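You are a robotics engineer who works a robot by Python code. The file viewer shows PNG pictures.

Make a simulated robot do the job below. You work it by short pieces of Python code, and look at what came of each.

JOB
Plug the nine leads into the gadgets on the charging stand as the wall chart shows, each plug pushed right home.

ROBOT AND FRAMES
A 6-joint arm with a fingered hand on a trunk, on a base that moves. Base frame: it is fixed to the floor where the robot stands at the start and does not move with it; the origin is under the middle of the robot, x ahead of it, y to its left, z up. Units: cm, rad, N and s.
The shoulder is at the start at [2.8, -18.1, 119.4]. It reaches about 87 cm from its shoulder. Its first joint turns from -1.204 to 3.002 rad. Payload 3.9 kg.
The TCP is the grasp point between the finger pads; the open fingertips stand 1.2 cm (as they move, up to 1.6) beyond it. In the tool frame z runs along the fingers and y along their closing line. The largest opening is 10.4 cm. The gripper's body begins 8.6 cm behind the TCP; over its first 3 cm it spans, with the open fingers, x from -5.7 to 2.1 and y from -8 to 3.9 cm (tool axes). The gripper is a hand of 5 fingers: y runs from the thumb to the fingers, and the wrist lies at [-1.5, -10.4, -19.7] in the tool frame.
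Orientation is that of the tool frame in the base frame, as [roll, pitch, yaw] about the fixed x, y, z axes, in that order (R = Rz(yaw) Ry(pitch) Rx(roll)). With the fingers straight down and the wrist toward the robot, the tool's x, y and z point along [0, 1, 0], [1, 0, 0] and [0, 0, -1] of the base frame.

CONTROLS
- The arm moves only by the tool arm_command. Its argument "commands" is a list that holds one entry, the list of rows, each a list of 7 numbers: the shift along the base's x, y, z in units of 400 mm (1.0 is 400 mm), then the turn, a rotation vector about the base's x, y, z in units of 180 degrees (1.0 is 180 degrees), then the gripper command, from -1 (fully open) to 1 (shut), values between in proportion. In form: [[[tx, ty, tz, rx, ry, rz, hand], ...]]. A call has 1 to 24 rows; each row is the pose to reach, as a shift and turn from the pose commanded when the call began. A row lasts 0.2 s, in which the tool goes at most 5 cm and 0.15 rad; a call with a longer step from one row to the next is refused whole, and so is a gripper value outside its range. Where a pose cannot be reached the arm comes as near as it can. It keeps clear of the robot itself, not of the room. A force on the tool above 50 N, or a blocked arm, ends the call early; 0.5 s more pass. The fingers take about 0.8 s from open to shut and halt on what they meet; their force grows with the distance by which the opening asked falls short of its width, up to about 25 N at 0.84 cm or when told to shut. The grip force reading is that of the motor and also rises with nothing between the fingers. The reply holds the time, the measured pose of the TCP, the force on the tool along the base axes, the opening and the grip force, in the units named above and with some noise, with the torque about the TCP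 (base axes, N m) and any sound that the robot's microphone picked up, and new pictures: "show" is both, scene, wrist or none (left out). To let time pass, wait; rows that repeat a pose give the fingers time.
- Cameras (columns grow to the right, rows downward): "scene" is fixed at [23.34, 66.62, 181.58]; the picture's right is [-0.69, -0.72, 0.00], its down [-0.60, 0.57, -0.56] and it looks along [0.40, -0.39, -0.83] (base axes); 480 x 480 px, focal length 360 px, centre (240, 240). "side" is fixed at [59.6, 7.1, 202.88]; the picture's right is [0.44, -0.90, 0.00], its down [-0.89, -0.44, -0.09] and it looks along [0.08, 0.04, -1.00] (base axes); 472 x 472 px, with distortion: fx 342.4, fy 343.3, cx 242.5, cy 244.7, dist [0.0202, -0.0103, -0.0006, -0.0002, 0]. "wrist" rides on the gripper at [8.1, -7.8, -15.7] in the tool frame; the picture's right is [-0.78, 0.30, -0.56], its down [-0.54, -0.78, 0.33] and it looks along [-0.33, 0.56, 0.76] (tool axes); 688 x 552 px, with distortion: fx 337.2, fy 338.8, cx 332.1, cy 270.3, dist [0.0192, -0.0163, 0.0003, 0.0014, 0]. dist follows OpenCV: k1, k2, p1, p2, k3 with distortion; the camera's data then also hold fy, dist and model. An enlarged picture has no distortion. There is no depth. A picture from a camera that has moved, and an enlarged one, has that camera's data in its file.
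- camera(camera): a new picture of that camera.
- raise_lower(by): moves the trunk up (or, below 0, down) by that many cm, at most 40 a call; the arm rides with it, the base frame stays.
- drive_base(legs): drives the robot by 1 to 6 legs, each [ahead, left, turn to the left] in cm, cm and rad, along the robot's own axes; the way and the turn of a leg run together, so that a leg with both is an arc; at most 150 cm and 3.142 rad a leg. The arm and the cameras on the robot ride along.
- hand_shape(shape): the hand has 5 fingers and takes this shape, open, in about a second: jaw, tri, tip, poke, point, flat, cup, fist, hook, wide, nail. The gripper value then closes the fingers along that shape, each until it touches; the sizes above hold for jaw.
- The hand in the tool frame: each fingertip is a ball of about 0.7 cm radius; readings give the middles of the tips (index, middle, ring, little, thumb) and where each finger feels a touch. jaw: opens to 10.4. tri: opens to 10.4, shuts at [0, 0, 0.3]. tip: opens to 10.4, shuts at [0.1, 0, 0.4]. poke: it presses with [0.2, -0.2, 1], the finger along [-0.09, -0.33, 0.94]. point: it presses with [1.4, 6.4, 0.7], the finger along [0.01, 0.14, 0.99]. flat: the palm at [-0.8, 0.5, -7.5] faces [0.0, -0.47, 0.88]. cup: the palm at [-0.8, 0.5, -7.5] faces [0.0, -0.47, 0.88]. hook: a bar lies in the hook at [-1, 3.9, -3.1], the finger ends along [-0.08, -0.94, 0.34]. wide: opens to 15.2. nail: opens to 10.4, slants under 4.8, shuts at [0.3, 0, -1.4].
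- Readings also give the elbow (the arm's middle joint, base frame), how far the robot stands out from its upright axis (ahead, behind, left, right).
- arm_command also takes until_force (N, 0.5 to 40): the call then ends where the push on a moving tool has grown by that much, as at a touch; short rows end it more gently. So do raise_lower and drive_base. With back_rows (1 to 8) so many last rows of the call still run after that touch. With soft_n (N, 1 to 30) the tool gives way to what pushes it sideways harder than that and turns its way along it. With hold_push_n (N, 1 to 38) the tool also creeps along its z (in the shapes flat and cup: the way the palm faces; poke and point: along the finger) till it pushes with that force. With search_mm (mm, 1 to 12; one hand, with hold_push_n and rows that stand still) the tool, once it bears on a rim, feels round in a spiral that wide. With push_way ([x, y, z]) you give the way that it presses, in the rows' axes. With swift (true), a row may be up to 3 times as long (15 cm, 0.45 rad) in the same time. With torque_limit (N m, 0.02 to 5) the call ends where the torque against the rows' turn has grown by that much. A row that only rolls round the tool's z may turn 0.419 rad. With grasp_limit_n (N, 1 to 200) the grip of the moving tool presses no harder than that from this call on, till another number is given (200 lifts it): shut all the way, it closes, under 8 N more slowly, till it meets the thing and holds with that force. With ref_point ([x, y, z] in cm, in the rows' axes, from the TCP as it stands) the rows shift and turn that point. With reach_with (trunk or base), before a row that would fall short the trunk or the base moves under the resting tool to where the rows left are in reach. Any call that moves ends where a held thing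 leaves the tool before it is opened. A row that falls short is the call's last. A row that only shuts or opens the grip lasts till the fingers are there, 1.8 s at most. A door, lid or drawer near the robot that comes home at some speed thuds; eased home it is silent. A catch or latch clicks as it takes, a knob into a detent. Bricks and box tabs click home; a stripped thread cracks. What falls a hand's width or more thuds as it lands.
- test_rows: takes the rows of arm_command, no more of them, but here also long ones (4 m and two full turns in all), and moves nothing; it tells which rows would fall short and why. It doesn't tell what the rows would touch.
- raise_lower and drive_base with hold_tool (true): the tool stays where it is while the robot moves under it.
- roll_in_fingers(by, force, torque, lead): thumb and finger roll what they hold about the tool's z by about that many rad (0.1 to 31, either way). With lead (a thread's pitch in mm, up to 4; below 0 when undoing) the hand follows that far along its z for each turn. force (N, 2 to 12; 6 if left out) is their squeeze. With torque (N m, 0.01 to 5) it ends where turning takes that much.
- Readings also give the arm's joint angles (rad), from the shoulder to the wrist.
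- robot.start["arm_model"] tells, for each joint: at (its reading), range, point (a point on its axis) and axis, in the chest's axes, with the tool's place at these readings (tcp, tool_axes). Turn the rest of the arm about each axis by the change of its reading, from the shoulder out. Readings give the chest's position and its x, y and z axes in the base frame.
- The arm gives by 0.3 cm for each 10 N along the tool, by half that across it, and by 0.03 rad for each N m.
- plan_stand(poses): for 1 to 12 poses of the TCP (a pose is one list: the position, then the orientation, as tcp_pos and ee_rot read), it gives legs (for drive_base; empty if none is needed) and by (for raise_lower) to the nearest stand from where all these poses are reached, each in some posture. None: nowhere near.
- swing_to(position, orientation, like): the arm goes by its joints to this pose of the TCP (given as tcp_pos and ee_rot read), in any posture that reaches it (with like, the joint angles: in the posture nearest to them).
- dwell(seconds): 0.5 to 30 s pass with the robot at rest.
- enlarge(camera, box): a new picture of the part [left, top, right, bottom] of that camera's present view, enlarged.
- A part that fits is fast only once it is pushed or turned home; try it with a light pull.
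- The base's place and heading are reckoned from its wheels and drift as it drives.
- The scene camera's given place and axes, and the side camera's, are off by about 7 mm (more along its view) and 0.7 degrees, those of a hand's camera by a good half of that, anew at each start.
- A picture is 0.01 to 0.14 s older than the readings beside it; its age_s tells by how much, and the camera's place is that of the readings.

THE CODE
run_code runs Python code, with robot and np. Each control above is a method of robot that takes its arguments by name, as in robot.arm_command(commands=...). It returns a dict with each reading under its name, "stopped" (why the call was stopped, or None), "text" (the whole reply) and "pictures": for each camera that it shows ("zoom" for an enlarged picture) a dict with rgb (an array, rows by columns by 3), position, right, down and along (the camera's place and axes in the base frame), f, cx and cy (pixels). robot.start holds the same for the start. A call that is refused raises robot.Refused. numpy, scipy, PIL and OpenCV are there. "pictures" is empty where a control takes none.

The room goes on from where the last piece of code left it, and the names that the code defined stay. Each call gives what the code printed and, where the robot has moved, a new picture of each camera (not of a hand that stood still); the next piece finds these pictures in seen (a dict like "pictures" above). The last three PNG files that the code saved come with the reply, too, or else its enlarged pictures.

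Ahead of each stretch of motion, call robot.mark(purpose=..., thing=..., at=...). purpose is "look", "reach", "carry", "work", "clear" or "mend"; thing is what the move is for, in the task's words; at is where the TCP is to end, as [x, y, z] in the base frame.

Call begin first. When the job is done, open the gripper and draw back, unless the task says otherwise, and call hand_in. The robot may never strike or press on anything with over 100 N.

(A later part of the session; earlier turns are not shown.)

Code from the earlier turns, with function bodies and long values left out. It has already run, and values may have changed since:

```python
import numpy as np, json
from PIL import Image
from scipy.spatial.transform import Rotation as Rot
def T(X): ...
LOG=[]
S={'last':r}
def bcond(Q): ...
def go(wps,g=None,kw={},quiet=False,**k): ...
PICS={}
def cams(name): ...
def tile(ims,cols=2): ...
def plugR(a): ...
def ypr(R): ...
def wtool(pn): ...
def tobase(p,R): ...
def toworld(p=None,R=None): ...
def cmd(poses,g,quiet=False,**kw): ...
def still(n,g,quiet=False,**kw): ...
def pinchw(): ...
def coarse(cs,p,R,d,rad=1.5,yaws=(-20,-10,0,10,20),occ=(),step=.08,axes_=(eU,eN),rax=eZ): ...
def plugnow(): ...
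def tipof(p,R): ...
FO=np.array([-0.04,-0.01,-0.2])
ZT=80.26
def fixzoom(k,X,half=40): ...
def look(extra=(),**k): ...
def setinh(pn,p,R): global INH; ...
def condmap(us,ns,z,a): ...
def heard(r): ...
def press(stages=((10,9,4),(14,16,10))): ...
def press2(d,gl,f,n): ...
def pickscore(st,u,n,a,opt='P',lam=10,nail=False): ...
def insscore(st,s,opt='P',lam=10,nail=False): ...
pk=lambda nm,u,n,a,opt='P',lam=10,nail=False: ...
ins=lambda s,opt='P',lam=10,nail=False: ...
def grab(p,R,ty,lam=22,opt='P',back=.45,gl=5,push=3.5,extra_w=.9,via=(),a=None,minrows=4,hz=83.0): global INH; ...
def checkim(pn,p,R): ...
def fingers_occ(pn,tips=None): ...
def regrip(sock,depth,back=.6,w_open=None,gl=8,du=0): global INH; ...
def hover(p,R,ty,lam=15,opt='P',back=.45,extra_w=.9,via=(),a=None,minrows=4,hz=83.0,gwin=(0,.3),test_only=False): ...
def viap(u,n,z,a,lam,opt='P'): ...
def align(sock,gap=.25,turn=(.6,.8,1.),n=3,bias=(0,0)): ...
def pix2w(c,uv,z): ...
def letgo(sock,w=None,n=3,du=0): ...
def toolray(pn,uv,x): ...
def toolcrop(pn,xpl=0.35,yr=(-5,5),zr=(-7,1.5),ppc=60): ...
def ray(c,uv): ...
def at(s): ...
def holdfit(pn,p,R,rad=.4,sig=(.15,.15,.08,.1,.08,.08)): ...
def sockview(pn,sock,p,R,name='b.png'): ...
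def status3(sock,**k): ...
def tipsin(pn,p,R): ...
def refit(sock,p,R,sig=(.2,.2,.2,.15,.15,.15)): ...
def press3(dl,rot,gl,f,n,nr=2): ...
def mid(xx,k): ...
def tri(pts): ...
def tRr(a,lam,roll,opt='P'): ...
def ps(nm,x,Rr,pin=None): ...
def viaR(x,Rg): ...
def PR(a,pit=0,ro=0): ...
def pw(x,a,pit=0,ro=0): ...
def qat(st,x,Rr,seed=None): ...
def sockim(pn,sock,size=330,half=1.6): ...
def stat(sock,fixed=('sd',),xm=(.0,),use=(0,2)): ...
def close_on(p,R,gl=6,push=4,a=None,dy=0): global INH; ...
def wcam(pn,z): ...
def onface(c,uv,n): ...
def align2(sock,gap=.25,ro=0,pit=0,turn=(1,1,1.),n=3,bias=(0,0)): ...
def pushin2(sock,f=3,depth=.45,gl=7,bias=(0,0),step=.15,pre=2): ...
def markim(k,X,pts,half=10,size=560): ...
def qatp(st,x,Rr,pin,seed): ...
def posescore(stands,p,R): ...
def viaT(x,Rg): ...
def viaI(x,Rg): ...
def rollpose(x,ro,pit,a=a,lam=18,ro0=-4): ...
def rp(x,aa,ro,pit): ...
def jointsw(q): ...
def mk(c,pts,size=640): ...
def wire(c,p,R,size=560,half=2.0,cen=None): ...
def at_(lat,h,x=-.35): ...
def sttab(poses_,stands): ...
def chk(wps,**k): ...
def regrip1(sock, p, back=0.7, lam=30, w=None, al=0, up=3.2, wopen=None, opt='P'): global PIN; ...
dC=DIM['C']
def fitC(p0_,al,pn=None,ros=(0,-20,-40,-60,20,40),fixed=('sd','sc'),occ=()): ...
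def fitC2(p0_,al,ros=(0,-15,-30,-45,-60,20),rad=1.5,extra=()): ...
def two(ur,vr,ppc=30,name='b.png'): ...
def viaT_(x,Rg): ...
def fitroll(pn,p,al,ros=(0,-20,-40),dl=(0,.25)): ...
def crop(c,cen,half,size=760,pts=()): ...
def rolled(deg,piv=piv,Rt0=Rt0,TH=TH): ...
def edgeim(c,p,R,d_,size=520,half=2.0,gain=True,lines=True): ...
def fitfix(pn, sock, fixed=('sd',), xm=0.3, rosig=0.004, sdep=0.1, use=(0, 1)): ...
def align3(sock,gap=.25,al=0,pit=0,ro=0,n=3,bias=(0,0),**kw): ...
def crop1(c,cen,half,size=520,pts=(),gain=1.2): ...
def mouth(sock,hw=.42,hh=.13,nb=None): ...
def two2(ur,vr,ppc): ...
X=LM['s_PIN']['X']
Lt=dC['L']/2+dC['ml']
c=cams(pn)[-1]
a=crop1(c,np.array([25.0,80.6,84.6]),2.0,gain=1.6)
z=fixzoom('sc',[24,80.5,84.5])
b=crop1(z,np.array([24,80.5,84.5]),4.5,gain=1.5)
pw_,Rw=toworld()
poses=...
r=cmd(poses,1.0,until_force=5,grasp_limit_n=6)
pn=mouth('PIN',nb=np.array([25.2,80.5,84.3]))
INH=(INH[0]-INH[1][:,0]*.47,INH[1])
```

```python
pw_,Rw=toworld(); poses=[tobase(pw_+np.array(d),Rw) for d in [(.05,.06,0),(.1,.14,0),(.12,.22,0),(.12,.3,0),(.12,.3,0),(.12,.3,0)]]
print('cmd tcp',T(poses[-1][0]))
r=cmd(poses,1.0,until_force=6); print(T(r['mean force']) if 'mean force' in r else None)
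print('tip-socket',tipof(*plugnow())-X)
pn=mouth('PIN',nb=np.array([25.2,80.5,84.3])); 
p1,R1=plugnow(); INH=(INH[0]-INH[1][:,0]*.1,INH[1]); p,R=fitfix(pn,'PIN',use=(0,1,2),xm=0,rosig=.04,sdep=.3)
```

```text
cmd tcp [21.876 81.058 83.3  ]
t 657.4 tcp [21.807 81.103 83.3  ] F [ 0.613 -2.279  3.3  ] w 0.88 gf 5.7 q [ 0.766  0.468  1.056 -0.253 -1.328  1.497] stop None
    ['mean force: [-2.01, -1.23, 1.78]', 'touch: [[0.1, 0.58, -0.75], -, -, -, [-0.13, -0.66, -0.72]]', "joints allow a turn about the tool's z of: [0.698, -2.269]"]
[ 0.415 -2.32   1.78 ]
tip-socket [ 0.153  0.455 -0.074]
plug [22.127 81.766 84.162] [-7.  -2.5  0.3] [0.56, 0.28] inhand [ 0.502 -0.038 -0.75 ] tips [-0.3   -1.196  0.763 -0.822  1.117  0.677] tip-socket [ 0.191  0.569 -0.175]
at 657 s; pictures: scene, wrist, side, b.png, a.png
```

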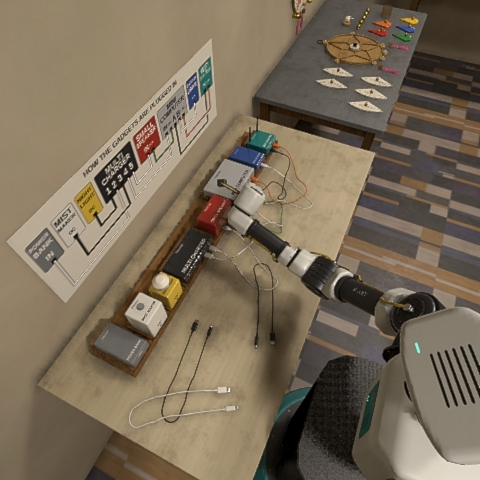

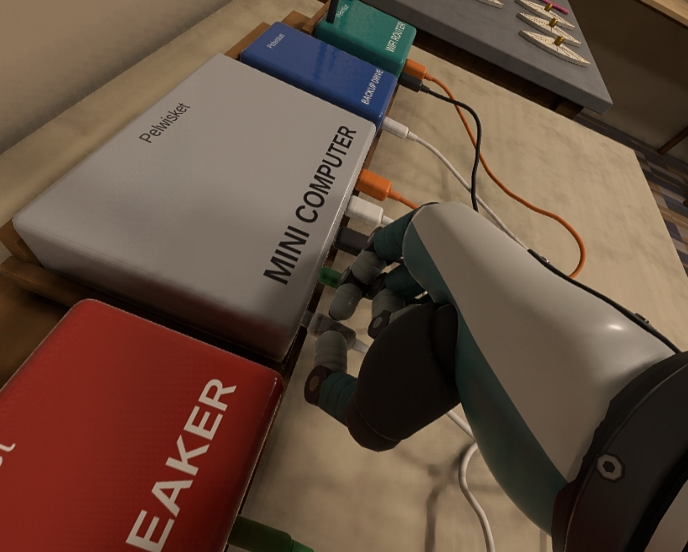

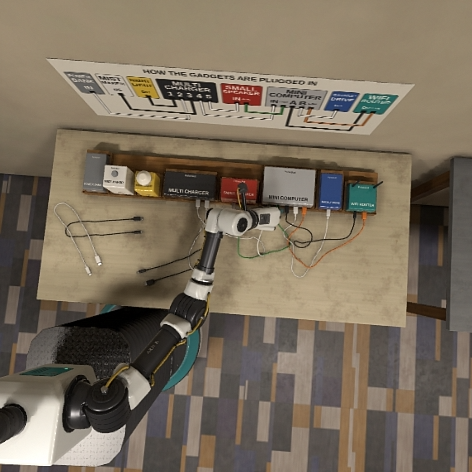

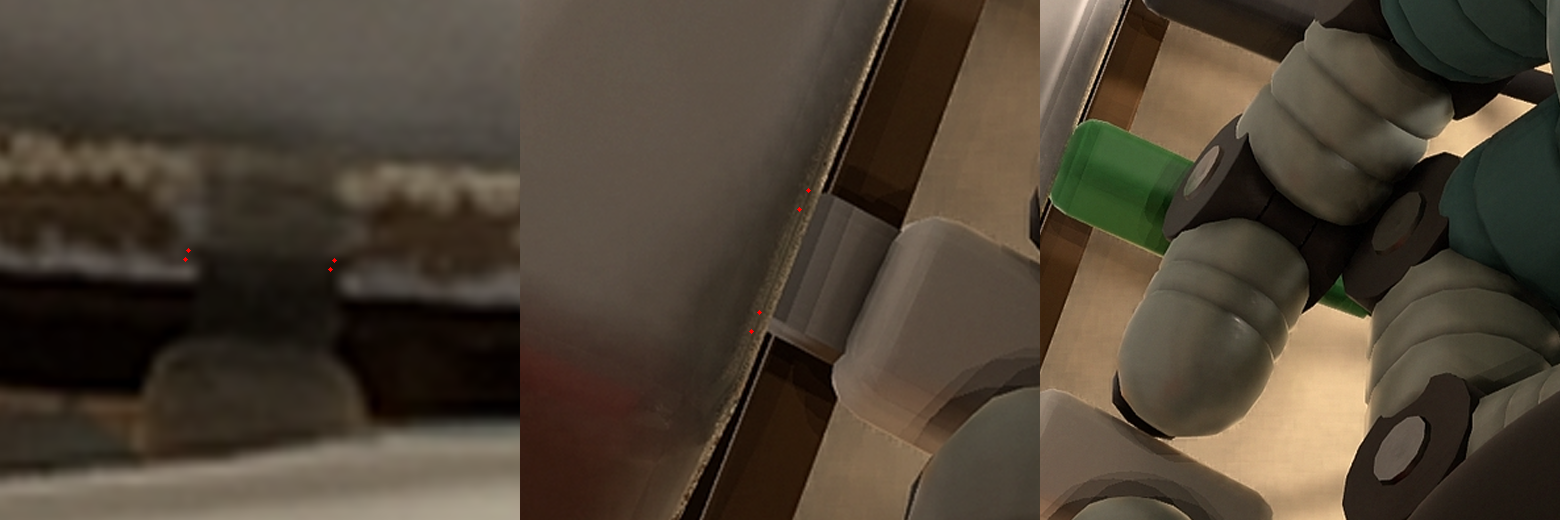

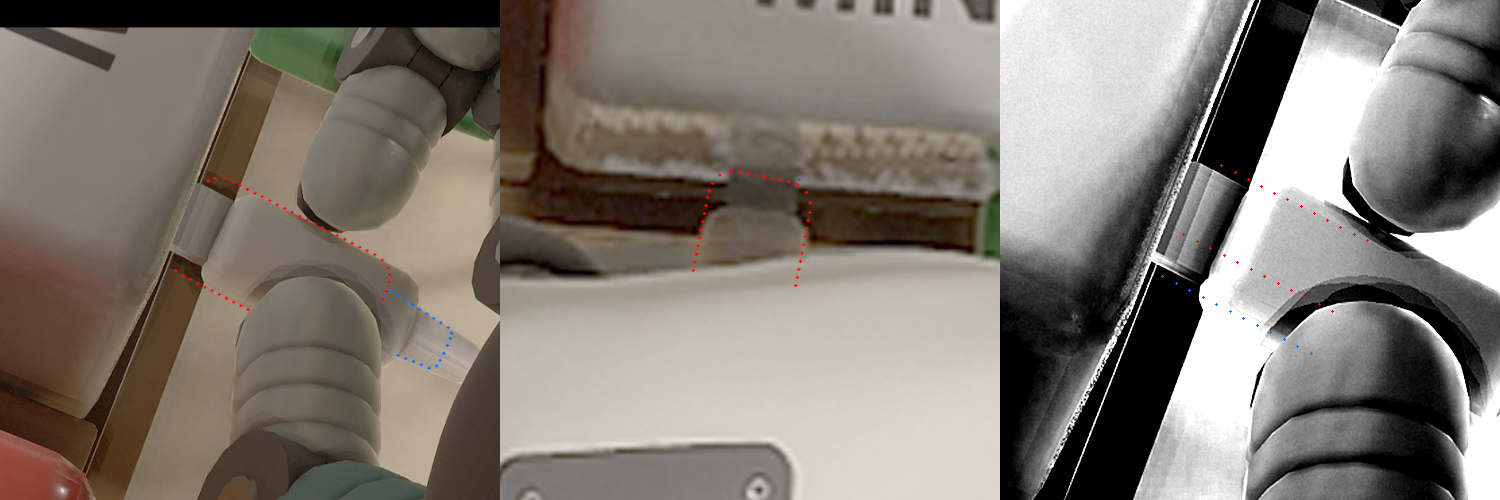

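```python
INH=(INH[0]-INH[1][:,0]*.42,INH[1])
p,R=fitfix(pn,'PIN',use=(0,1,2),xm=0,rosig=.04,sdep=.3)
for lo,hi in ((24,50),(335,362)):
    for l in LOG:
        if 'clock' in l and lo<l['clock']<hi and 'tcp_pos' in l:
            R_=Rot.from_euler('xyz',l['ee_rot']).as_matrix(); f=np.array(l['fingertips']); mid=np.array(l['tcp_pos'])+R_@(f[[0,4]].mean(0)+FO)
            print(l['clock'],l['shape'],'mid',np.round(T(mid),2),'F',np.round(T(l['ft_force']),1),'w',l['gripper_width'],l['finger_force'],[x for x in l['text'].split('\n') if x.startswith('touch')])
    print()
```

```text
plug [22.091 81.344 84.126] [-6.4  0.3  0.4] [0.74, 0.5] inhand [ 0.093 -0.075 -0.861] tips [ 0.148 -1.18   0.812 -0.352  1.138  0.748] tip-socket [ 0.134  0.151 -0.114]
24.6 nail mid [39.5  72.23 81.06] F [-0.3  0.6  1.1] w 2.28 0.1 ['touch: [[0.1, 1.86, -0.73], -, -, -, -]']
26.6 nail mid [39.23 72.   80.87] F [ 1.  -0.8  4.6] w 0.86 5.2 ['touch: [[0.18, 0.63, -1.01], -, -, -, [0.17, -0.77, -1.31]]']
27.9 nail mid [39.   72.02 84.46] F [ 0.5  0.4 -0.3] w 0.77 5.2 ['touch: [[0.33, 0.5, -1.27], -, -, -, [0.28, -0.72, -1.4]]']
31.0 nail mid [42.85 78.96 84.65] F [ 0.2 -0.1 -0.3] w 0.85 5.1 ['touch: [[0.24, 0.5, -1.28], -, -, -, [0.17, -0.76, -1.36]]']
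31.9 nail mid [42.54 80.48 84.51] F [0.3 0.2 0. ] w 0.85 5.1 ['touch: [[0.24, 0.49, -1.18], -, -, -, [0.2, -0.85, -1.39]]']
34.3 nail mid [42.42 81.48 84.55] F [ 0.4 -1.2 -0.8] w 0.86 5.1 ['touch: [[0.1, 0.41, -1.1], -, -, -, [0.17, -0.76, -1.22]]']
35.5 nail mid [42.53 81.62 84.52] F [ 0.6 -5.1  0.3] w 0.71 9.1 ['touch: [[0.2, 0.41, -1.12], -, -, -, [0.17, -0.81, -1.46]]']
36.3 nail mid [42.59 81.75 84.59] F [ 0.6 -6.1  0.7] w 0.61 14.0 ['touch: [[0.46, 0.44, -1.06], -, -, -, [0.37, -0.78, -1.23]]']
37.9 nail mid [42.6  82.11 84.51] F [ -0.6 -10.2   0.5] w 0.58 14.1 ['touch: [[0.51, 0.36, -1.14], -, -, -, [0.34, -0.75, -1.29]]']
39.7 nail mid [42.4  82.44 84.67] F [ -0.5 -14.7   0.7] w 0.59 13.8 ['touch: [[0.47, 0.44, -1.24], -, -, -, [0.33, -0.81, -1.23]]']
40.8 nail mid [42.25 82.05 84.57] F [ 1.7  5.2 -1.2] w 0.56 13.9 ['touch: [[0.79, 0.47, -1.06], -, -, -, [0.48, -0.72, -1.2]]']
42.6 nail mid [42.5  81.53 84.72] F [-0.3  0.2  0.3] w 2.27 0.0 []
46.1 nail mid [32.48 70.52 89.63] F [-0.1 -0.3 -0.2] w 2.2 0.0 []
47.6 nail mid [40.38 66.69 89.47] F [-0.7  0.1  0.4] w 2.2 0.1 []
48.5 tip mid [40.22 66.72 87.94] F [-0.1 -0.6  0.8] w 9.62 0.0 []

335.9 nail mid [ 4.78 77.27 83.91] F [-0.6  0.7 -1. ] w 1.96 0.1 []
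337.7 nail mid [ 4.85 77.46 81.62] F [ 0.5 -0.2  0.3] w 1.89 0.0 []
338.5 nail mid [ 4.76 77.29 81.39] F [ 0.3  0.2 -0.8] w 1.58 0.1 []
339.7 nail mid [ 4.76 77.23 81.51] F [ 0.5 -0.7 -0.4] w 0.85 6.0 ['touch: [[0.24, 0.52, -1.51], -, -, -, [0.29, -0.65, -1.5]]']
343.4 nail mid [36.38 71.35 88.37] F [ 0.6 -0.2 -0.7] w 0.75 5.9 ['touch: [[0.35, 0.46, -1.53], -, -, -, [0.36, -0.61, -1.4]]']
345.9 nail mid [51.21 79.61 84.3 ] F [-0.7 -0.1 -0.4] w 0.73 5.8 ['touch: [[0.34, 0.47, -1.52], -, -, -, [0.35, -0.65, -1.48]]']
348.5 nail mid [51.2  80.52 84.04] F [-0.2  0.4  0.3] w 0.69 8.3 ['touch: [[0.41, 0.65, -1.44], -, -, -, [0.3, -0.57, -1.51]]']
350.4 nail mid [51.28 80.69 84.33] F [-0.3 -1.7  1.2] w 0.63 8.5 ['touch: [[0.39, 0.75, -1.38], -, -, -, [0.31, -0.62, -1.43]]']
351.8 nail mid [51.41 81.   84.4 ] F [ 0.  -6.   1.6] w 0.57 13.2 ['touch: [[0.34, 0.7, -1.23], -, -, -, [0.3, -0.51, -1.18]]']
353.4 nail mid [51.37 81.07 84.27] F [  0.7 -10.8   2.4] w 0.62 16.1 ['touch: [[0.46, 0.52, -1.19], -, -, -, [0.23, -0.58, -1.24]]']
355.5 nail mid [51.35 81.54 84.31] F [ -1.4 -15.2   2.5] w 0.61 20.3 ['touch: [[0.28, 0.74, -1.1], -, -, -, [0.33, -0.64, -1.16]]']
357.0 nail mid [51.07 81.31 84.24] F [-0.5  2.9  1.4] w 0.58 9.2 ['touch: [[0.41, 0.53, -1.46], -, -, -, [0.48, -0.55, -1.32]]']
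358.2 nail mid [51.47 81.15 84.12] F [-3.1  0.3  3.1] w 1.33 0.1 ['touch: [[-0.03, 2.4, -1.0], -, -, -, -]']
361.7 nail mid [10.57 76.37 87.17] F [ 0.8 -0.5 -1. ] w 2.44 0.0 []
at 657 s; pictures: a.png
```

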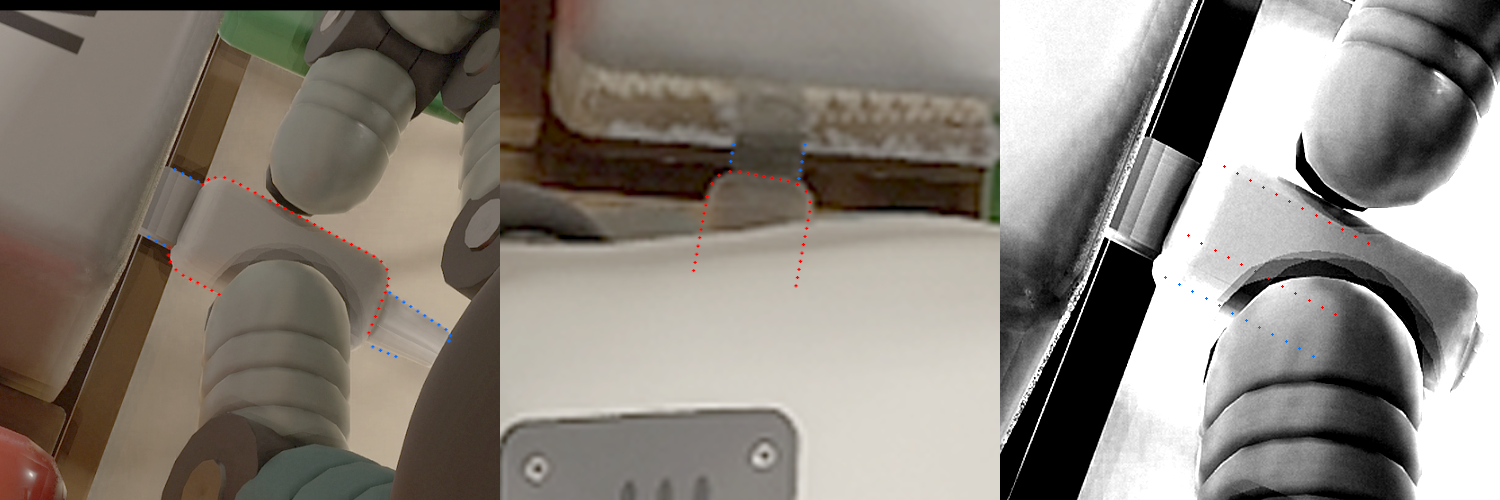

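```python
p,R=plugnow(); a_,pi_,ro_=ypr(R); _,Rw=toworld()
Rg=tRr(-8,19,-7)
x0=pinchw(); xe=np.array([20.5,75.0,82.1])
wps=[viaR(x0+[-.05,-.8,.1],Rw),viaR(x0+[-.6,-2.6,.15],Rw),viaR([20.8,76.2,83.6],Rg),viaR(xe,Rg)]
Q=chk(wps,vmax=1.5); assert bcond(Q).max()<-.08
robot.mark(purpose='mend',thing='white lead, small plug: reseat it in the pinch on the table',at=list(wps[-1][0]))
r=go(wps,1.0,vmax=1.5,kw=dict(grasp_limit_n=2.5))
pn=look(); c=cams(pn)[PICS[pn]['pinch']]; p,R=fitfix(pn,'PIN',use=(0,1,2),xm=0,rosig=.04,sdep=.1,fixed=())
```

```text
rows 6 err 0.0000 margin 0.54 min|j6| 1.31 maxstep 0.11 end [ 0.539  0.459  1.274 -0.357 -1.459  1.677]
cond [-0.3  -0.32 -0.34 -0.35 -0.36 -0.37 -0.37] q2min 0.46 body 0.67
every row is in reach
fingertips at the last pose, as now bent (base frame): [[77.4, 7.1, 81.9], [74.3, 8.2, 85.5], [72.6, 8.0, 85.6], [71.3, 7.8, 85.7], [76.7, 9.3, 81.7]]
t 659.0 tcp [20.648 74.889 80.34 ] F [ 0.377 -0.684 -0.9  ] w 0.77 gf 2.5 q [ 0.539  0.459  1.286 -0.354 -1.47   1.674] stop None
    ['touch: [[-0.07, 0.57, -0.78], -, -, -, [0.02, -0.68, -0.8]]', "joints allow a turn about the tool's z of: [1.222, -3.142]"]
w223 n 13 jit [-0.103  0.07   0.027  0.    -0.002 -0.001] tool [21.107 75.282 80.27 ]
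plug [20.913 75.034 81.013] [-12.3  -9.8  -4. ] [0.83] inhand [-0.012 -0.07  -0.804] tips [-0.022 -1.163  0.736 -0.171  1.245  0.886] tip-socket [-0.85  -6.22  -3.573]
at 659 s; pictures: scene, wrist, side, a.png
```

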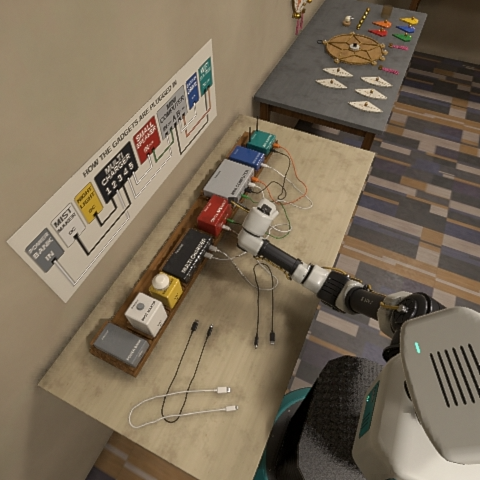

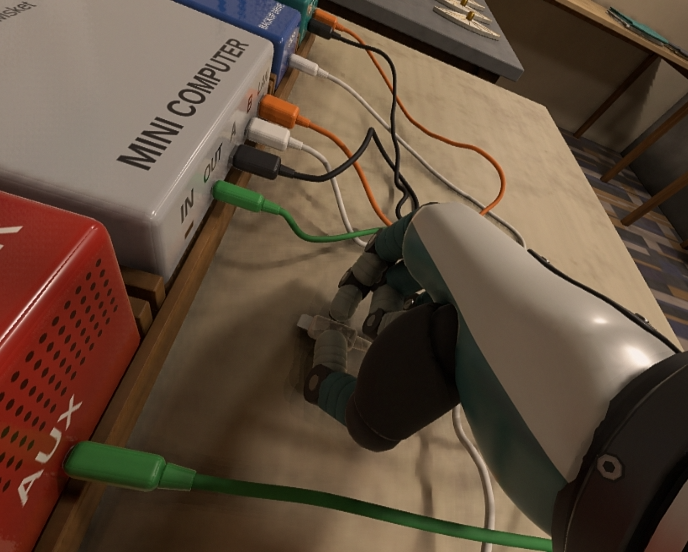

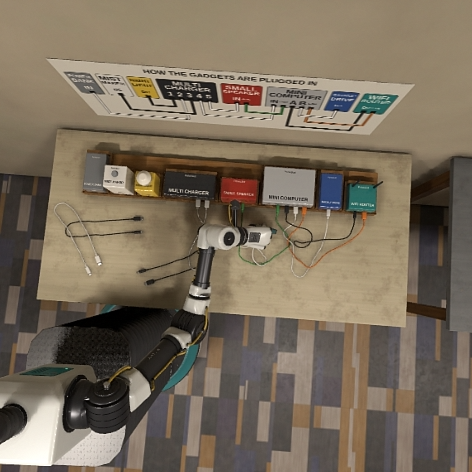

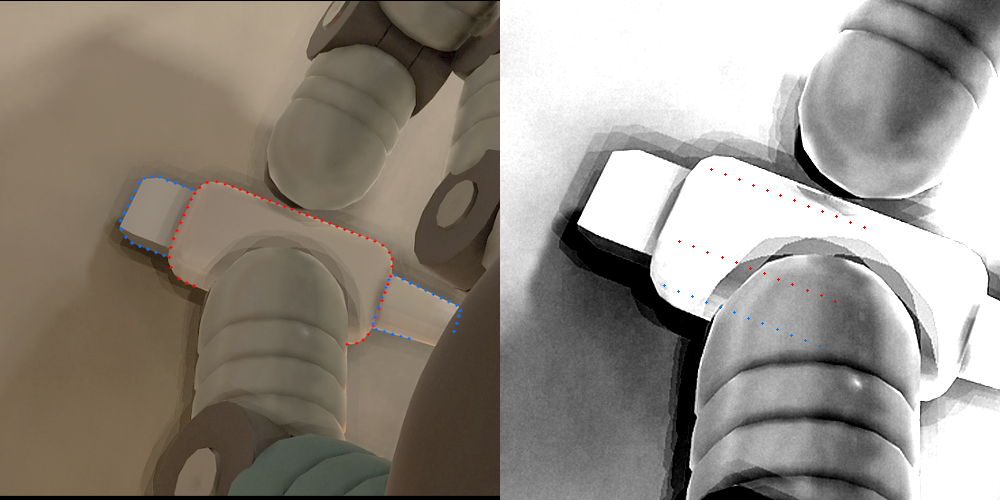

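```python
pw_,Rw=toworld(); ex=plugR(-10)[:,0]
poses=[tobase(pw_-ex*b_+[0,0,-z_],Rw) for b_,z_ in [(0,.2),(0,.4),(.1,.52),(.25,.6),(.4,.68),(.55,.78),(.62,.9),(.62,1.02),(.62,1.14),(.62,1.26),(.62,1.38)]]
r=cmd(poses,1.0,until_force=9,grasp_limit_n=1.8); print(pinchw(),r['fingertips'])
pn=look(); c=cams(pn)[PICS[pn]['pinch']]
p1,R1=coarse([c],np.array([20.85,74.9,80.66]),plugR(-11),dC,.6,(-9,-6,-3,0,3,6,9),step=.045)
p2,R2=fitroll(pn,p1,ypr(R1)[0],ros=(0,-15),dl=(0,.1))
Image.fromarray(np.hstack([edgeim(c,p2,R2,dC,700,lines=False),edgeim(c,p2,R2,dC,700,lines=True)])).save('b.png')
```

```text
t 661.4 tcp [20.443 74.282 79.4  ] F [0.271 0.968 7.8  ] w 0.9 gf 1.5 q [ 0.511  0.457  1.295 -0.361 -1.457  1.688] stop None
    ['touch: [[0.3, 0.56, -1.21], -, -, -, [0.0, -1.13, -0.83]]', "joints allow a turn about the tool's z of: [1.396, -3.142]"]
[20.513 74.544 81.009] [[0.31, 1.09, -1.38], [-0.81, -0.24, -5.13], [-2.5, -0.69, -5.94], [-3.65, -0.82, -6.51], [0.47, -1.34, -1.65]]
w224 n 11 jit [-0.058 -0.113  0.048 -0.001  0.     0.   ] tool [20.835 74.672 79.432]
4.34 [20.68  74.727 80.652] [-11.7   0.1  -0.3] [0.93]
4.31 [20.682 74.726 80.65 ] [-11.7   0.1  -0.3] [0.93]
3.88 [20.622 74.735 80.725] [-12.7  -0.7 -15.2] [0.85]
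3.77 [20.62  74.735 80.725] [-12.8  -0.6 -15.1] [0.82]
tips [-0.223 -1.056  0.483 -0.318  1.393  0.49 ]
at 661 s; pictures: scene, wrist, side, a.png, b.png
```

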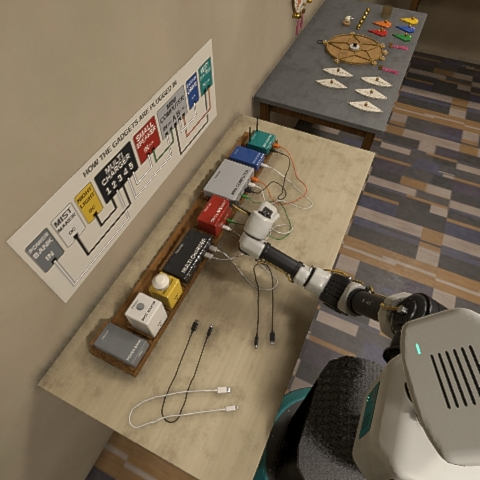

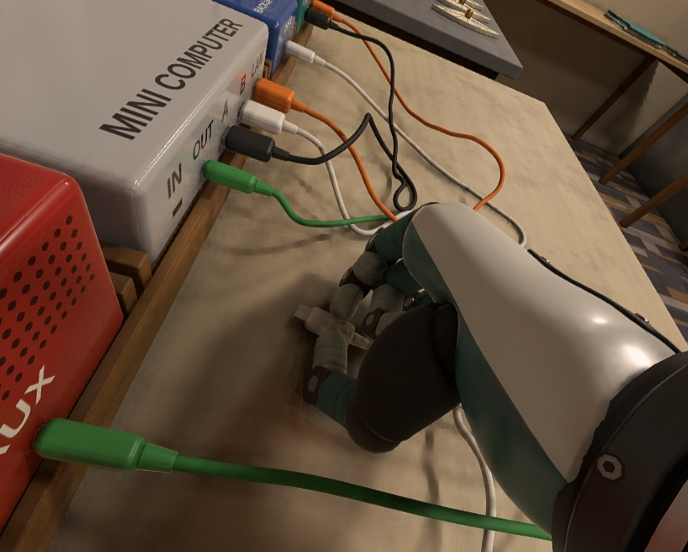

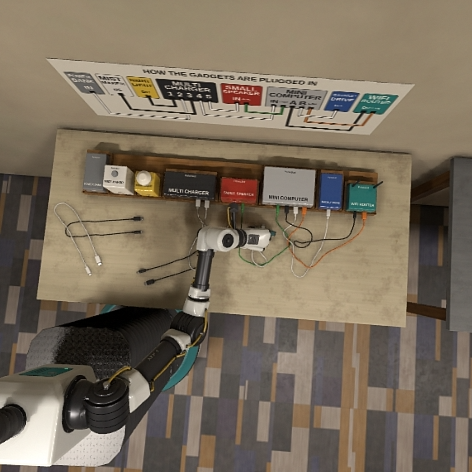

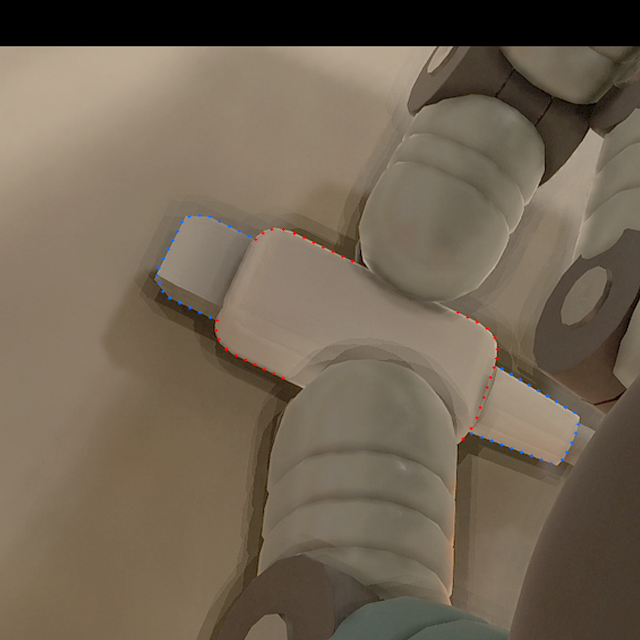

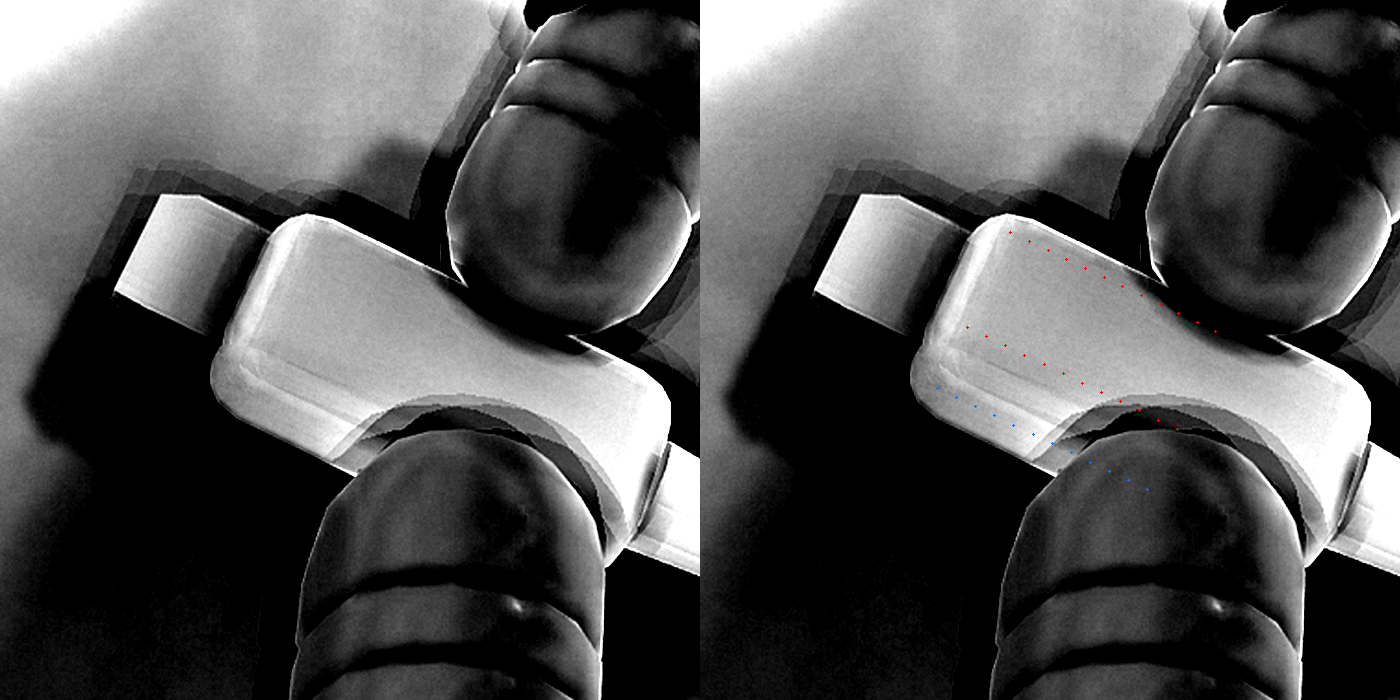

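```python
r=still(3,1.0,grasp_limit_n=7,hold_push_n=7,push_way=[0,0,-1]); print(r['fingertips'])
pn=look(); c=cams(pn)[PICS[pn]['pinch']]
p2,R2=fitroll(pn,p2,-11,ros=(0,),dl=(0,.1)); setinh(pn,p2,R2); print(INH[0])
p,R=plugnow(); a_=ypr(R)[0]
pe=X+[0.1,-.5,0.22]-PR(-3,3,-2)[:,0]*Lt
wps=[pw(p+[0,0,1.5],a_,0,0),pw([21.0,77.0,84.4],-8,0,0),pw(pe+[-.1,-1.0,.25],-3,3,-2),pw(pe,-3,3,-2)]
Q=chk(wps,vmax=1.6); assert bcond(Q).max()<-.08
if r['gripper_width']>.6:
    robot.mark(purpose='carry',thing='white lead, small plug to the PC IN socket',at=list(wps[-1][0]))
    r=go(wps,1.0,vmax=1.6)
    pn=mouth('PIN',nb=np.array([25.2,80.5,84.3])); p,R=fitfix(pn,'PIN',use=(0,1,2),xm=0,rosig=.04)
```

```text
t 662.5 tcp [20.438 74.294 79.41 ] F [-1.029  0.939  6.8  ] w 0.91 gf 7.1 q [ 0.51   0.457  1.297 -0.358 -1.456  1.689] stop None
    ['mean force: [0.09, 0.55, 8.01]', 'touch: [[0.22, 0.65, -1.14], -, -, -, [0.03, -0.99, -0.87]]', "joints allow a turn about the tool's z of: [1.396, -3.142]"]
[[0.38, 1.09, -1.41], [-0.94, -0.34, -5.87], [-2.44, -0.5, -6.4], [-3.62, -0.59, -7.06], [0.35, -1.23, -1.58]]
w225 n 11 jit [-0.113  0.036 -0.013 -0.     0.001 -0.001] tool [20.814 74.687 79.428]
4.15 [20.664 74.732 80.65 ] [-11.2   0.4  -0.3] [0.95]
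4.13 [20.665 74.732 80.649] [-11.2   0.3  -0.3] [0.92]
tips [-0.175 -1.045  0.527 -0.39   1.268  0.4  ]
[ 0.429 -0.009 -1.155]
rows 7 err 0.0000 margin 0.52 min|j6| 1.32 maxstep 0.08 end [ 0.764  0.44   1.022 -0.383 -1.323  1.468]
cond [-0.37 -0.37 -0.37 -0.37 -0.36 -0.34 -0.32 -0.31] q2min 0.44 body 0.66
every row is in reach
fingertips at the last pose, as now bent (base frame): [[83.0, 7.9, 84.6], [80.1, 8.8, 88.3], [78.4, 8.3, 88.4], [77.2, 8.0, 88.6], [82.1, 10.0, 84.4]]
t 664.3 tcp [21.932 80.184 83.03 ] F [-0.048 -0.947 -0.5  ] w 0.8 gf 2.9 q [ 0.745  0.438  1.056 -0.387 -1.34   1.47 ] stop None
    ['touch: [[0.01, 0.59, -0.85], -, -, -, [0.12, -0.75, -0.9]]', "joints allow a turn about the tool's z of: [0.698, -2.269]"]
plug [22.049 80.544 83.949] [-2.2 -7.5 -0.4] [0.82, 0.36] inhand [ 0.285 -0.084 -0.921] tips [-0.197 -1.083  0.75  -0.509  1.184  0.486] tip-socket [-0.052 -0.655 -0.559]
at 664 s; pictures: scene, wrist, side, b.png, a.png
```

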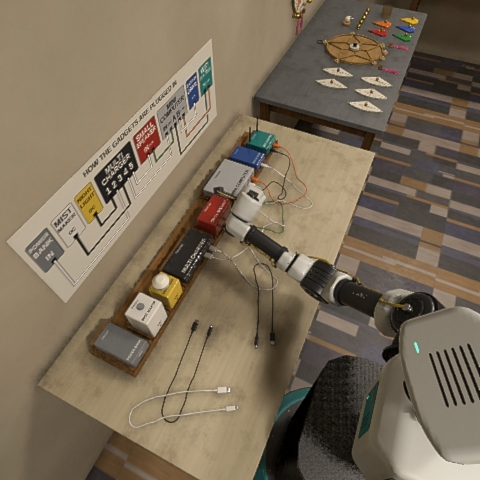

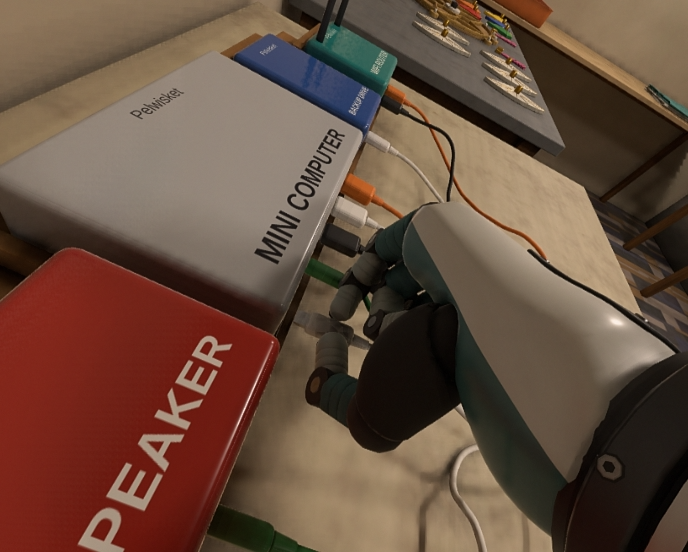

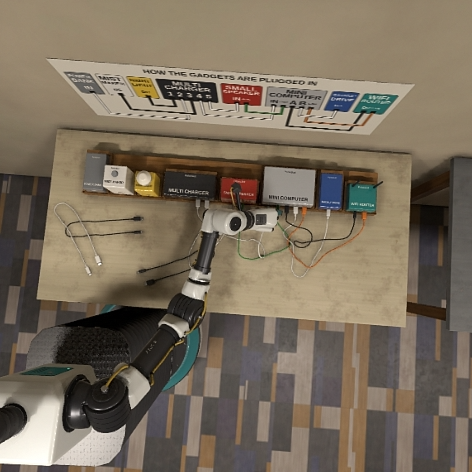

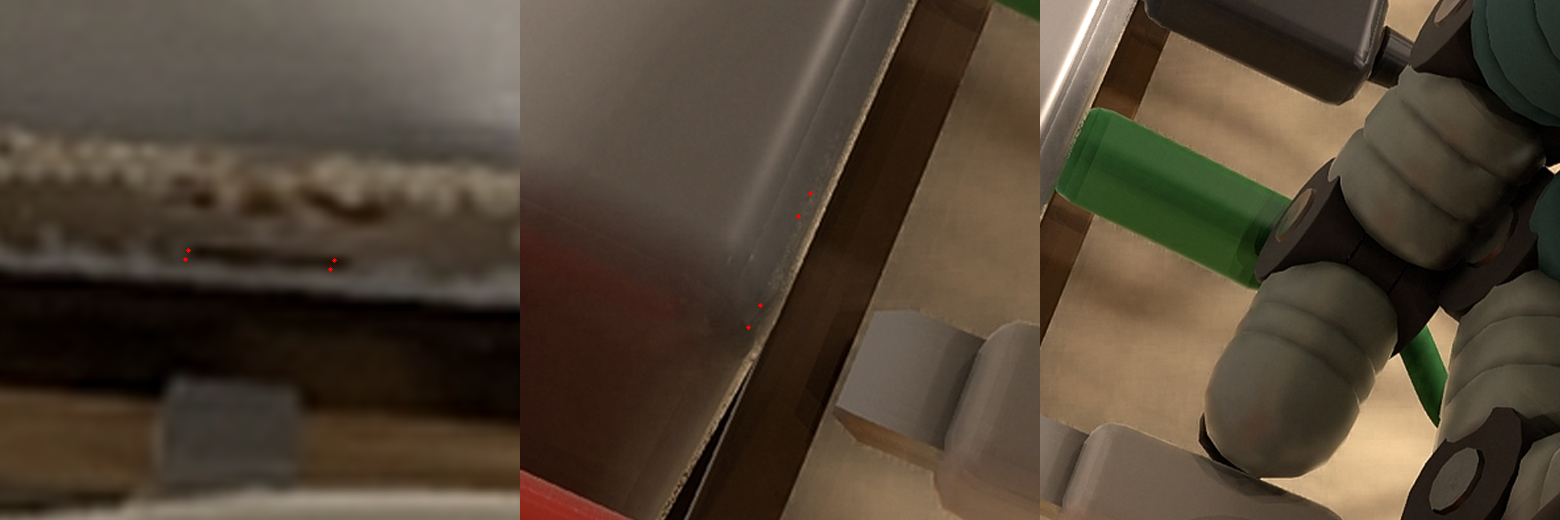

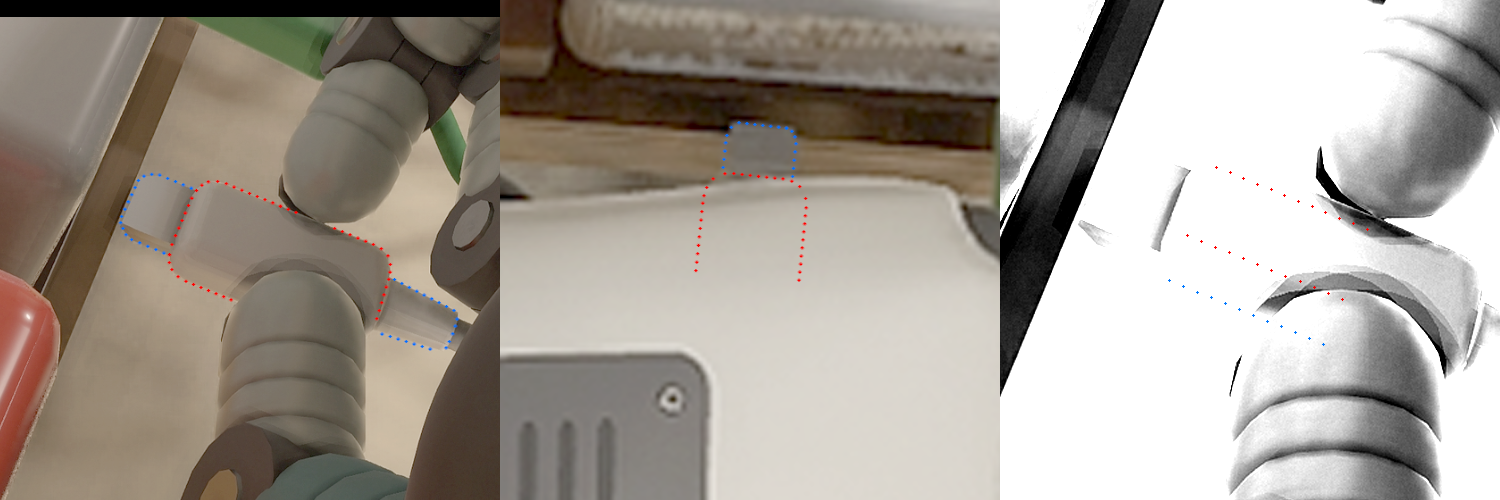

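```python
for k,P in PICS.items():
    rd=P.get('rd') if isinstance(P,dict) else None
    if not rd or 'fingertips' not in rd: continue
    pt,Rt=wtool(k); f=np.array(rd['fingertips'])[[0,4]]+FO; h=(pt+f@Rt.T)[:,2]-ZT
    if h.min()<1.0 and rd['finger_force']>1:
        lean=np.degrees(np.arcsin(Rt[2,0])); roll=np.degrees(np.arcsin(-Rt[2,1]))
        print(k,rd['clock'],rd['shape'],'h',np.round(h,2),'lean %.0f roll %.0f'%(lean,roll),'Fz',rd['ft_force'][2],'w',rd['gripper_width'],rd['finger_force'],[x for x in rd['text'].split('\n') if x.startswith('touch')])
print()
for l in LOG:
    if 'clock' in l and 372<l['clock']<470 and 'tcp_pos' in l and l['finger_force']>2 and l['gripper_width']>.4:
        print(l['clock'],l['shape'],'tcp',np.round(T(l['tcp_pos']),2),'F',np.round(T(l['ft_force']),1),'w',l['gripper_width'],l['finger_force'],[x for x in l['text'].split('\n') if x.startswith('touch')])
```

```text
w5 14.1 tip h [0.82 1.  ] lean 15 roll -0 Fz 0.3 w 0.45 4.5 ['touch: [[0.11, 0.52, 0.47], -, -, -, [0.02, -0.89, 0.53]]']
w9 26.6 nail h [0.59 0.77] lean 8 roll -0 Fz 4.6 w 0.86 5.2 ['touch: [[0.18, 0.63, -1.01], -, -, -, [0.17, -0.77, -1.31]]']
w20 54.3 tip h [0.8  0.88] lean 22 roll -0 Fz 3.7 w 1.25 5.4 ['touch: [[0.09, 0.63, 0.4], -, -, -, [-0.21, -1.06, 0.62]]']
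w34 87.2 tip h [0.81 0.82] lean 18 roll -0 Fz 3.0 w 1.1 6.6 ['touch: [[0.09, 0.75, 0.38], -, -, -, [-0.15, -1.13, 0.6]]']
w40 126.3 nail h [0.64 0.83] lean 15 roll -0 Fz 4.5 w 0.55 4.9 ['touch: [[0.12, 0.6, -0.95], -, -, -, [0.11, -0.62, -1.31]]']
w47 151.1 nail h [0.57 0.54] lean 15 roll -0 Fz 3.4 w 0.46 6.2 ['touch: [[0.22, 0.34, -1.17], -, -, -, [0.18, -0.71, -1.27]]']
w55 172.9 tip h [0.76 0.85] lean 18 roll 0 Fz 3.9 w 0.98 5.7 ['touch: [[0.12, 0.71, 0.39], -, -, -, [-0.11, -1.0, 0.64]]']
w64 194.7 tip h [0.72 0.95] lean 18 roll 0 Fz 7.1 w 1.07 7.4 ['touch: [[0.08, 0.59, 0.39], -, -, -, [-0.32, -1.38, 0.81]]']
w75 221.1 tip h [0.85 1.1 ] lean 29 roll 3 Fz 1.8 w 0.83 6.1 ['touch: [[0.11, 0.77, 0.49], -, -, -, [-0.08, -0.82, 0.35]]']
w97 265.2 nail h [0.82 0.83] lean 22 roll 0 Fz -0.3 w 0.0 10.5 []
w111 369.5 nail h [0.95 0.97] lean 20 roll 0 Fz 3.1 w 1.14 5.7 ['touch: [[0.13, 0.73, -1.05], -, -, -, [0.12, -0.97, -1.0]]']
w121 389.5 nail h [0.67 0.76] lean 20 roll 0 Fz 3.7 w 1.05 6.4 ['touch: [[0.06, 0.94, -1.08], -, -, -, [0.09, -1.13, -1.24]]']
w137 430.2 tip h [1.04 0.87] lean 20 roll -14 Fz 3.3 w 0.01 4.1 []
w151 466.0 tip h [0.87 0.96] lean 18 roll -4 Fz 1.8 w 0.0 3.8 ['touch: [[0.18, 0.34, 0.78], -, -, -, [-0.01, -0.05, 0.81]]']
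w167 509.7 nail h [0.59 0.7 ] lean 22 roll -0 Fz 3.5 w 1.15 7.3 ['touch: [[0.06, 0.67, -0.95], -, -, -, [0.21, -0.89, -1.29]]']
w177 547.1 tip h [1.02 0.79] lean 15 roll -6 Fz 3.7 w 0.0 9.0 []
w192 604.1 nail h [1.05 0.87] lean 24 roll -9 Fz 1.4 w 1.07 2.6 ['touch: [[0.17, 0.59, -1.24], -, -, -, [0.2, -0.64, -1.17]]']
w193 605.9 nail h [0.62 0.86] lean 24 roll 1 Fz 4.7 w 1.09 3.0 ['touch: [[-0.02, 1.19, -1.02], -, -, -, [0.19, -0.82, -1.17]]']
w210 636.9 nail h [0.61 1.34] lean 14 roll 11 Fz 0.8 w 0.76 3.2 ['touch: [[0.3, 0.57, -1.05], -, -, -, [0.25, -0.7, -0.89]]']
w216 650.9 nail h [0.79 0.79] lean 20 roll -2 Fz 4.9 w 0.92 6.6 ['touch: [[0.41, 0.61, -1.2], -, -, -, [-0.07, -0.91, -1.07]]']
w224 661.4 nail h [0.87 0.88] lean 19 roll -7 Fz 7.8 w 0.9 1.5 ['touch: [[0.3, 0.56, -1.21], -, -, -, [0.0, -1.13, -0.83]]']
w225 662.5 nail h [0.92 0.79] lean 19 roll -7 Fz 6.8 w 0.91 7.1 ['touch: [[0.22, 0.65, -1.14], -, -, -, [0.03, -0.99, -0.87]]']

373.6 nail tcp [ 0.36 80.38 83.11] F [ 0.4 -1.4 -0.7] w 0.98 6.6 ['touch: [[0.23, 0.7, -0.92], -, -, -, [0.03, -0.87, -0.89]]']
375.0 nail tcp [ 0.4  80.58 83.19] F [ 1.4 -8.3  0.2] w 0.88 12.3 ['touch: [[0.09, 0.7, -0.74], -, -, -, [-0.06, -0.87, -0.77]]']
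376.8 nail tcp [ 0.36 80.85 83.51] F [ 1.  -7.   0.7] w 0.88 12.6 ['touch: [[-0.02, 0.73, -0.64], -, -, -, [-0.13, -0.97, -0.74]]']
379.4 nail tcp [ 0.2  80.52 82.6 ] F [ 0.5  0.  -0.1] w 1.19 8.9 ['touch: [[0.16, 0.72, -1.18], -, -, -, [0.21, -0.94, -1.26]]']
381.8 nail tcp [ 0.52 81.27 82.76] F [  0.5 -11.9   0.5] w 0.95 20.1 ['touch: [[0.3, 0.82, -1.16], -, -, -, [0.0, -0.88, -1.25]]']
383.1 nail tcp [ 0.21 80.69 82.73] F [-0.9  2.2 -0.6] w 1.0 9.2 ['touch: [[0.38, 0.71, -1.13], -, -, -, [0.4, -0.87, -1.4]]']
389.5 nail tcp [ 2.76 71.69 79.24] F [0.7 0.2 3.7] w 1.05 6.4 ['touch: [[0.06, 0.94, -1.08], -, -, -, [0.09, -1.13, -1.24]]']
391.0 nail tcp [ 9.73 79.68 82.87] F [-3.6 -3.2  4.3] w 0.74 6.1 ['touch: [[0.01, 0.36, -0.88], -, -, -, [0.21, -0.78, -1.29]]']
392.1 nail tcp [ 9.84 79.76 82.95] F [-1.2 -6.   1.8] w 0.63 5.8 ['touch: [[0.17, 0.44, -1.06], -, -, -, [0.21, -0.77, -1.33]]']
393.7 nail tcp [ 9.75 80.03 83.03] F [0.  0.1 0.4] w 0.7 3.5 ['touch: [[0.24, 0.47, -1.32], -, -, -, [0.13, -0.79, -1.39]]']
396.1 nail tcp [ 9.96 80.52 83.22] F [-0.  -1.2 -0.1] w 0.72 5.9 ['touch: [[0.14, 0.43, -1.23], -, -, -, [0.19, -0.78, -1.31]]']
397.6 nail tcp [ 9.95 80.57 83.22] F [-0.7 -3.6  0.6] w 0.72 8.6 ['touch: [[0.23, 0.5, -1.09], -, -, -, [0.07, -0.95, -1.26]]']
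398.6 nail tcp [ 9.88 80.41 83.06] F [-0.1  0.9  1.8] w 0.71 3.5 ['touch: [[0.35, 0.44, -1.23], -, -, -, [0.17, -0.73, -1.48]]']
400.5 nail tcp [10.12 80.63 83.13] F [ 1.9 -7.4  0.5] w 0.66 13.6 ['touch: [[0.49, 0.59, -1.0], -, -, -, [0.13, -0.76, -1.25]]']
402.6 nail tcp [ 9.74 81.1  83.08] F [-0.5 -9.3  1.8] w 0.66 16.0 ['touch: [[0.35, 0.47, -1.08], -, -, -, [0.29, -0.74, -1.03]]']
411.8 tip tcp [ 9.34 80.12 84.37] F [ 0.3  0.3 -0.5] w 0.91 8.1 ['touch: [[0.11, 0.76, 0.44], -, -, -, [0.02, -0.47, 0.36]]']
412.6 tip tcp [ 9.59 80.05 84.28] F [-0.8  0.5  1. ] w 0.89 9.9 ['touch: [[0.11, 0.71, 0.37], -, -, -, [-0.02, -0.53, 0.26]]']
415.0 tip tcp [ 9.65 80.91 84.51] F [  0.8 -13.6   1.4] w 0.72 19.9 ['touch: [[0.0, 0.66, 0.44], -, -, -, [-0.2, -0.49, 0.23]]']
416.3 tip tcp [ 9.44 80.17 84.33] F [-0.2  2.3 -1.3] w 0.72 9.6 ['touch: [[0.09, 0.72, 0.42], -, -, -, [0.29, -0.59, 0.33]]']
at 664 s; pictures: none, as the robot has not moved
```

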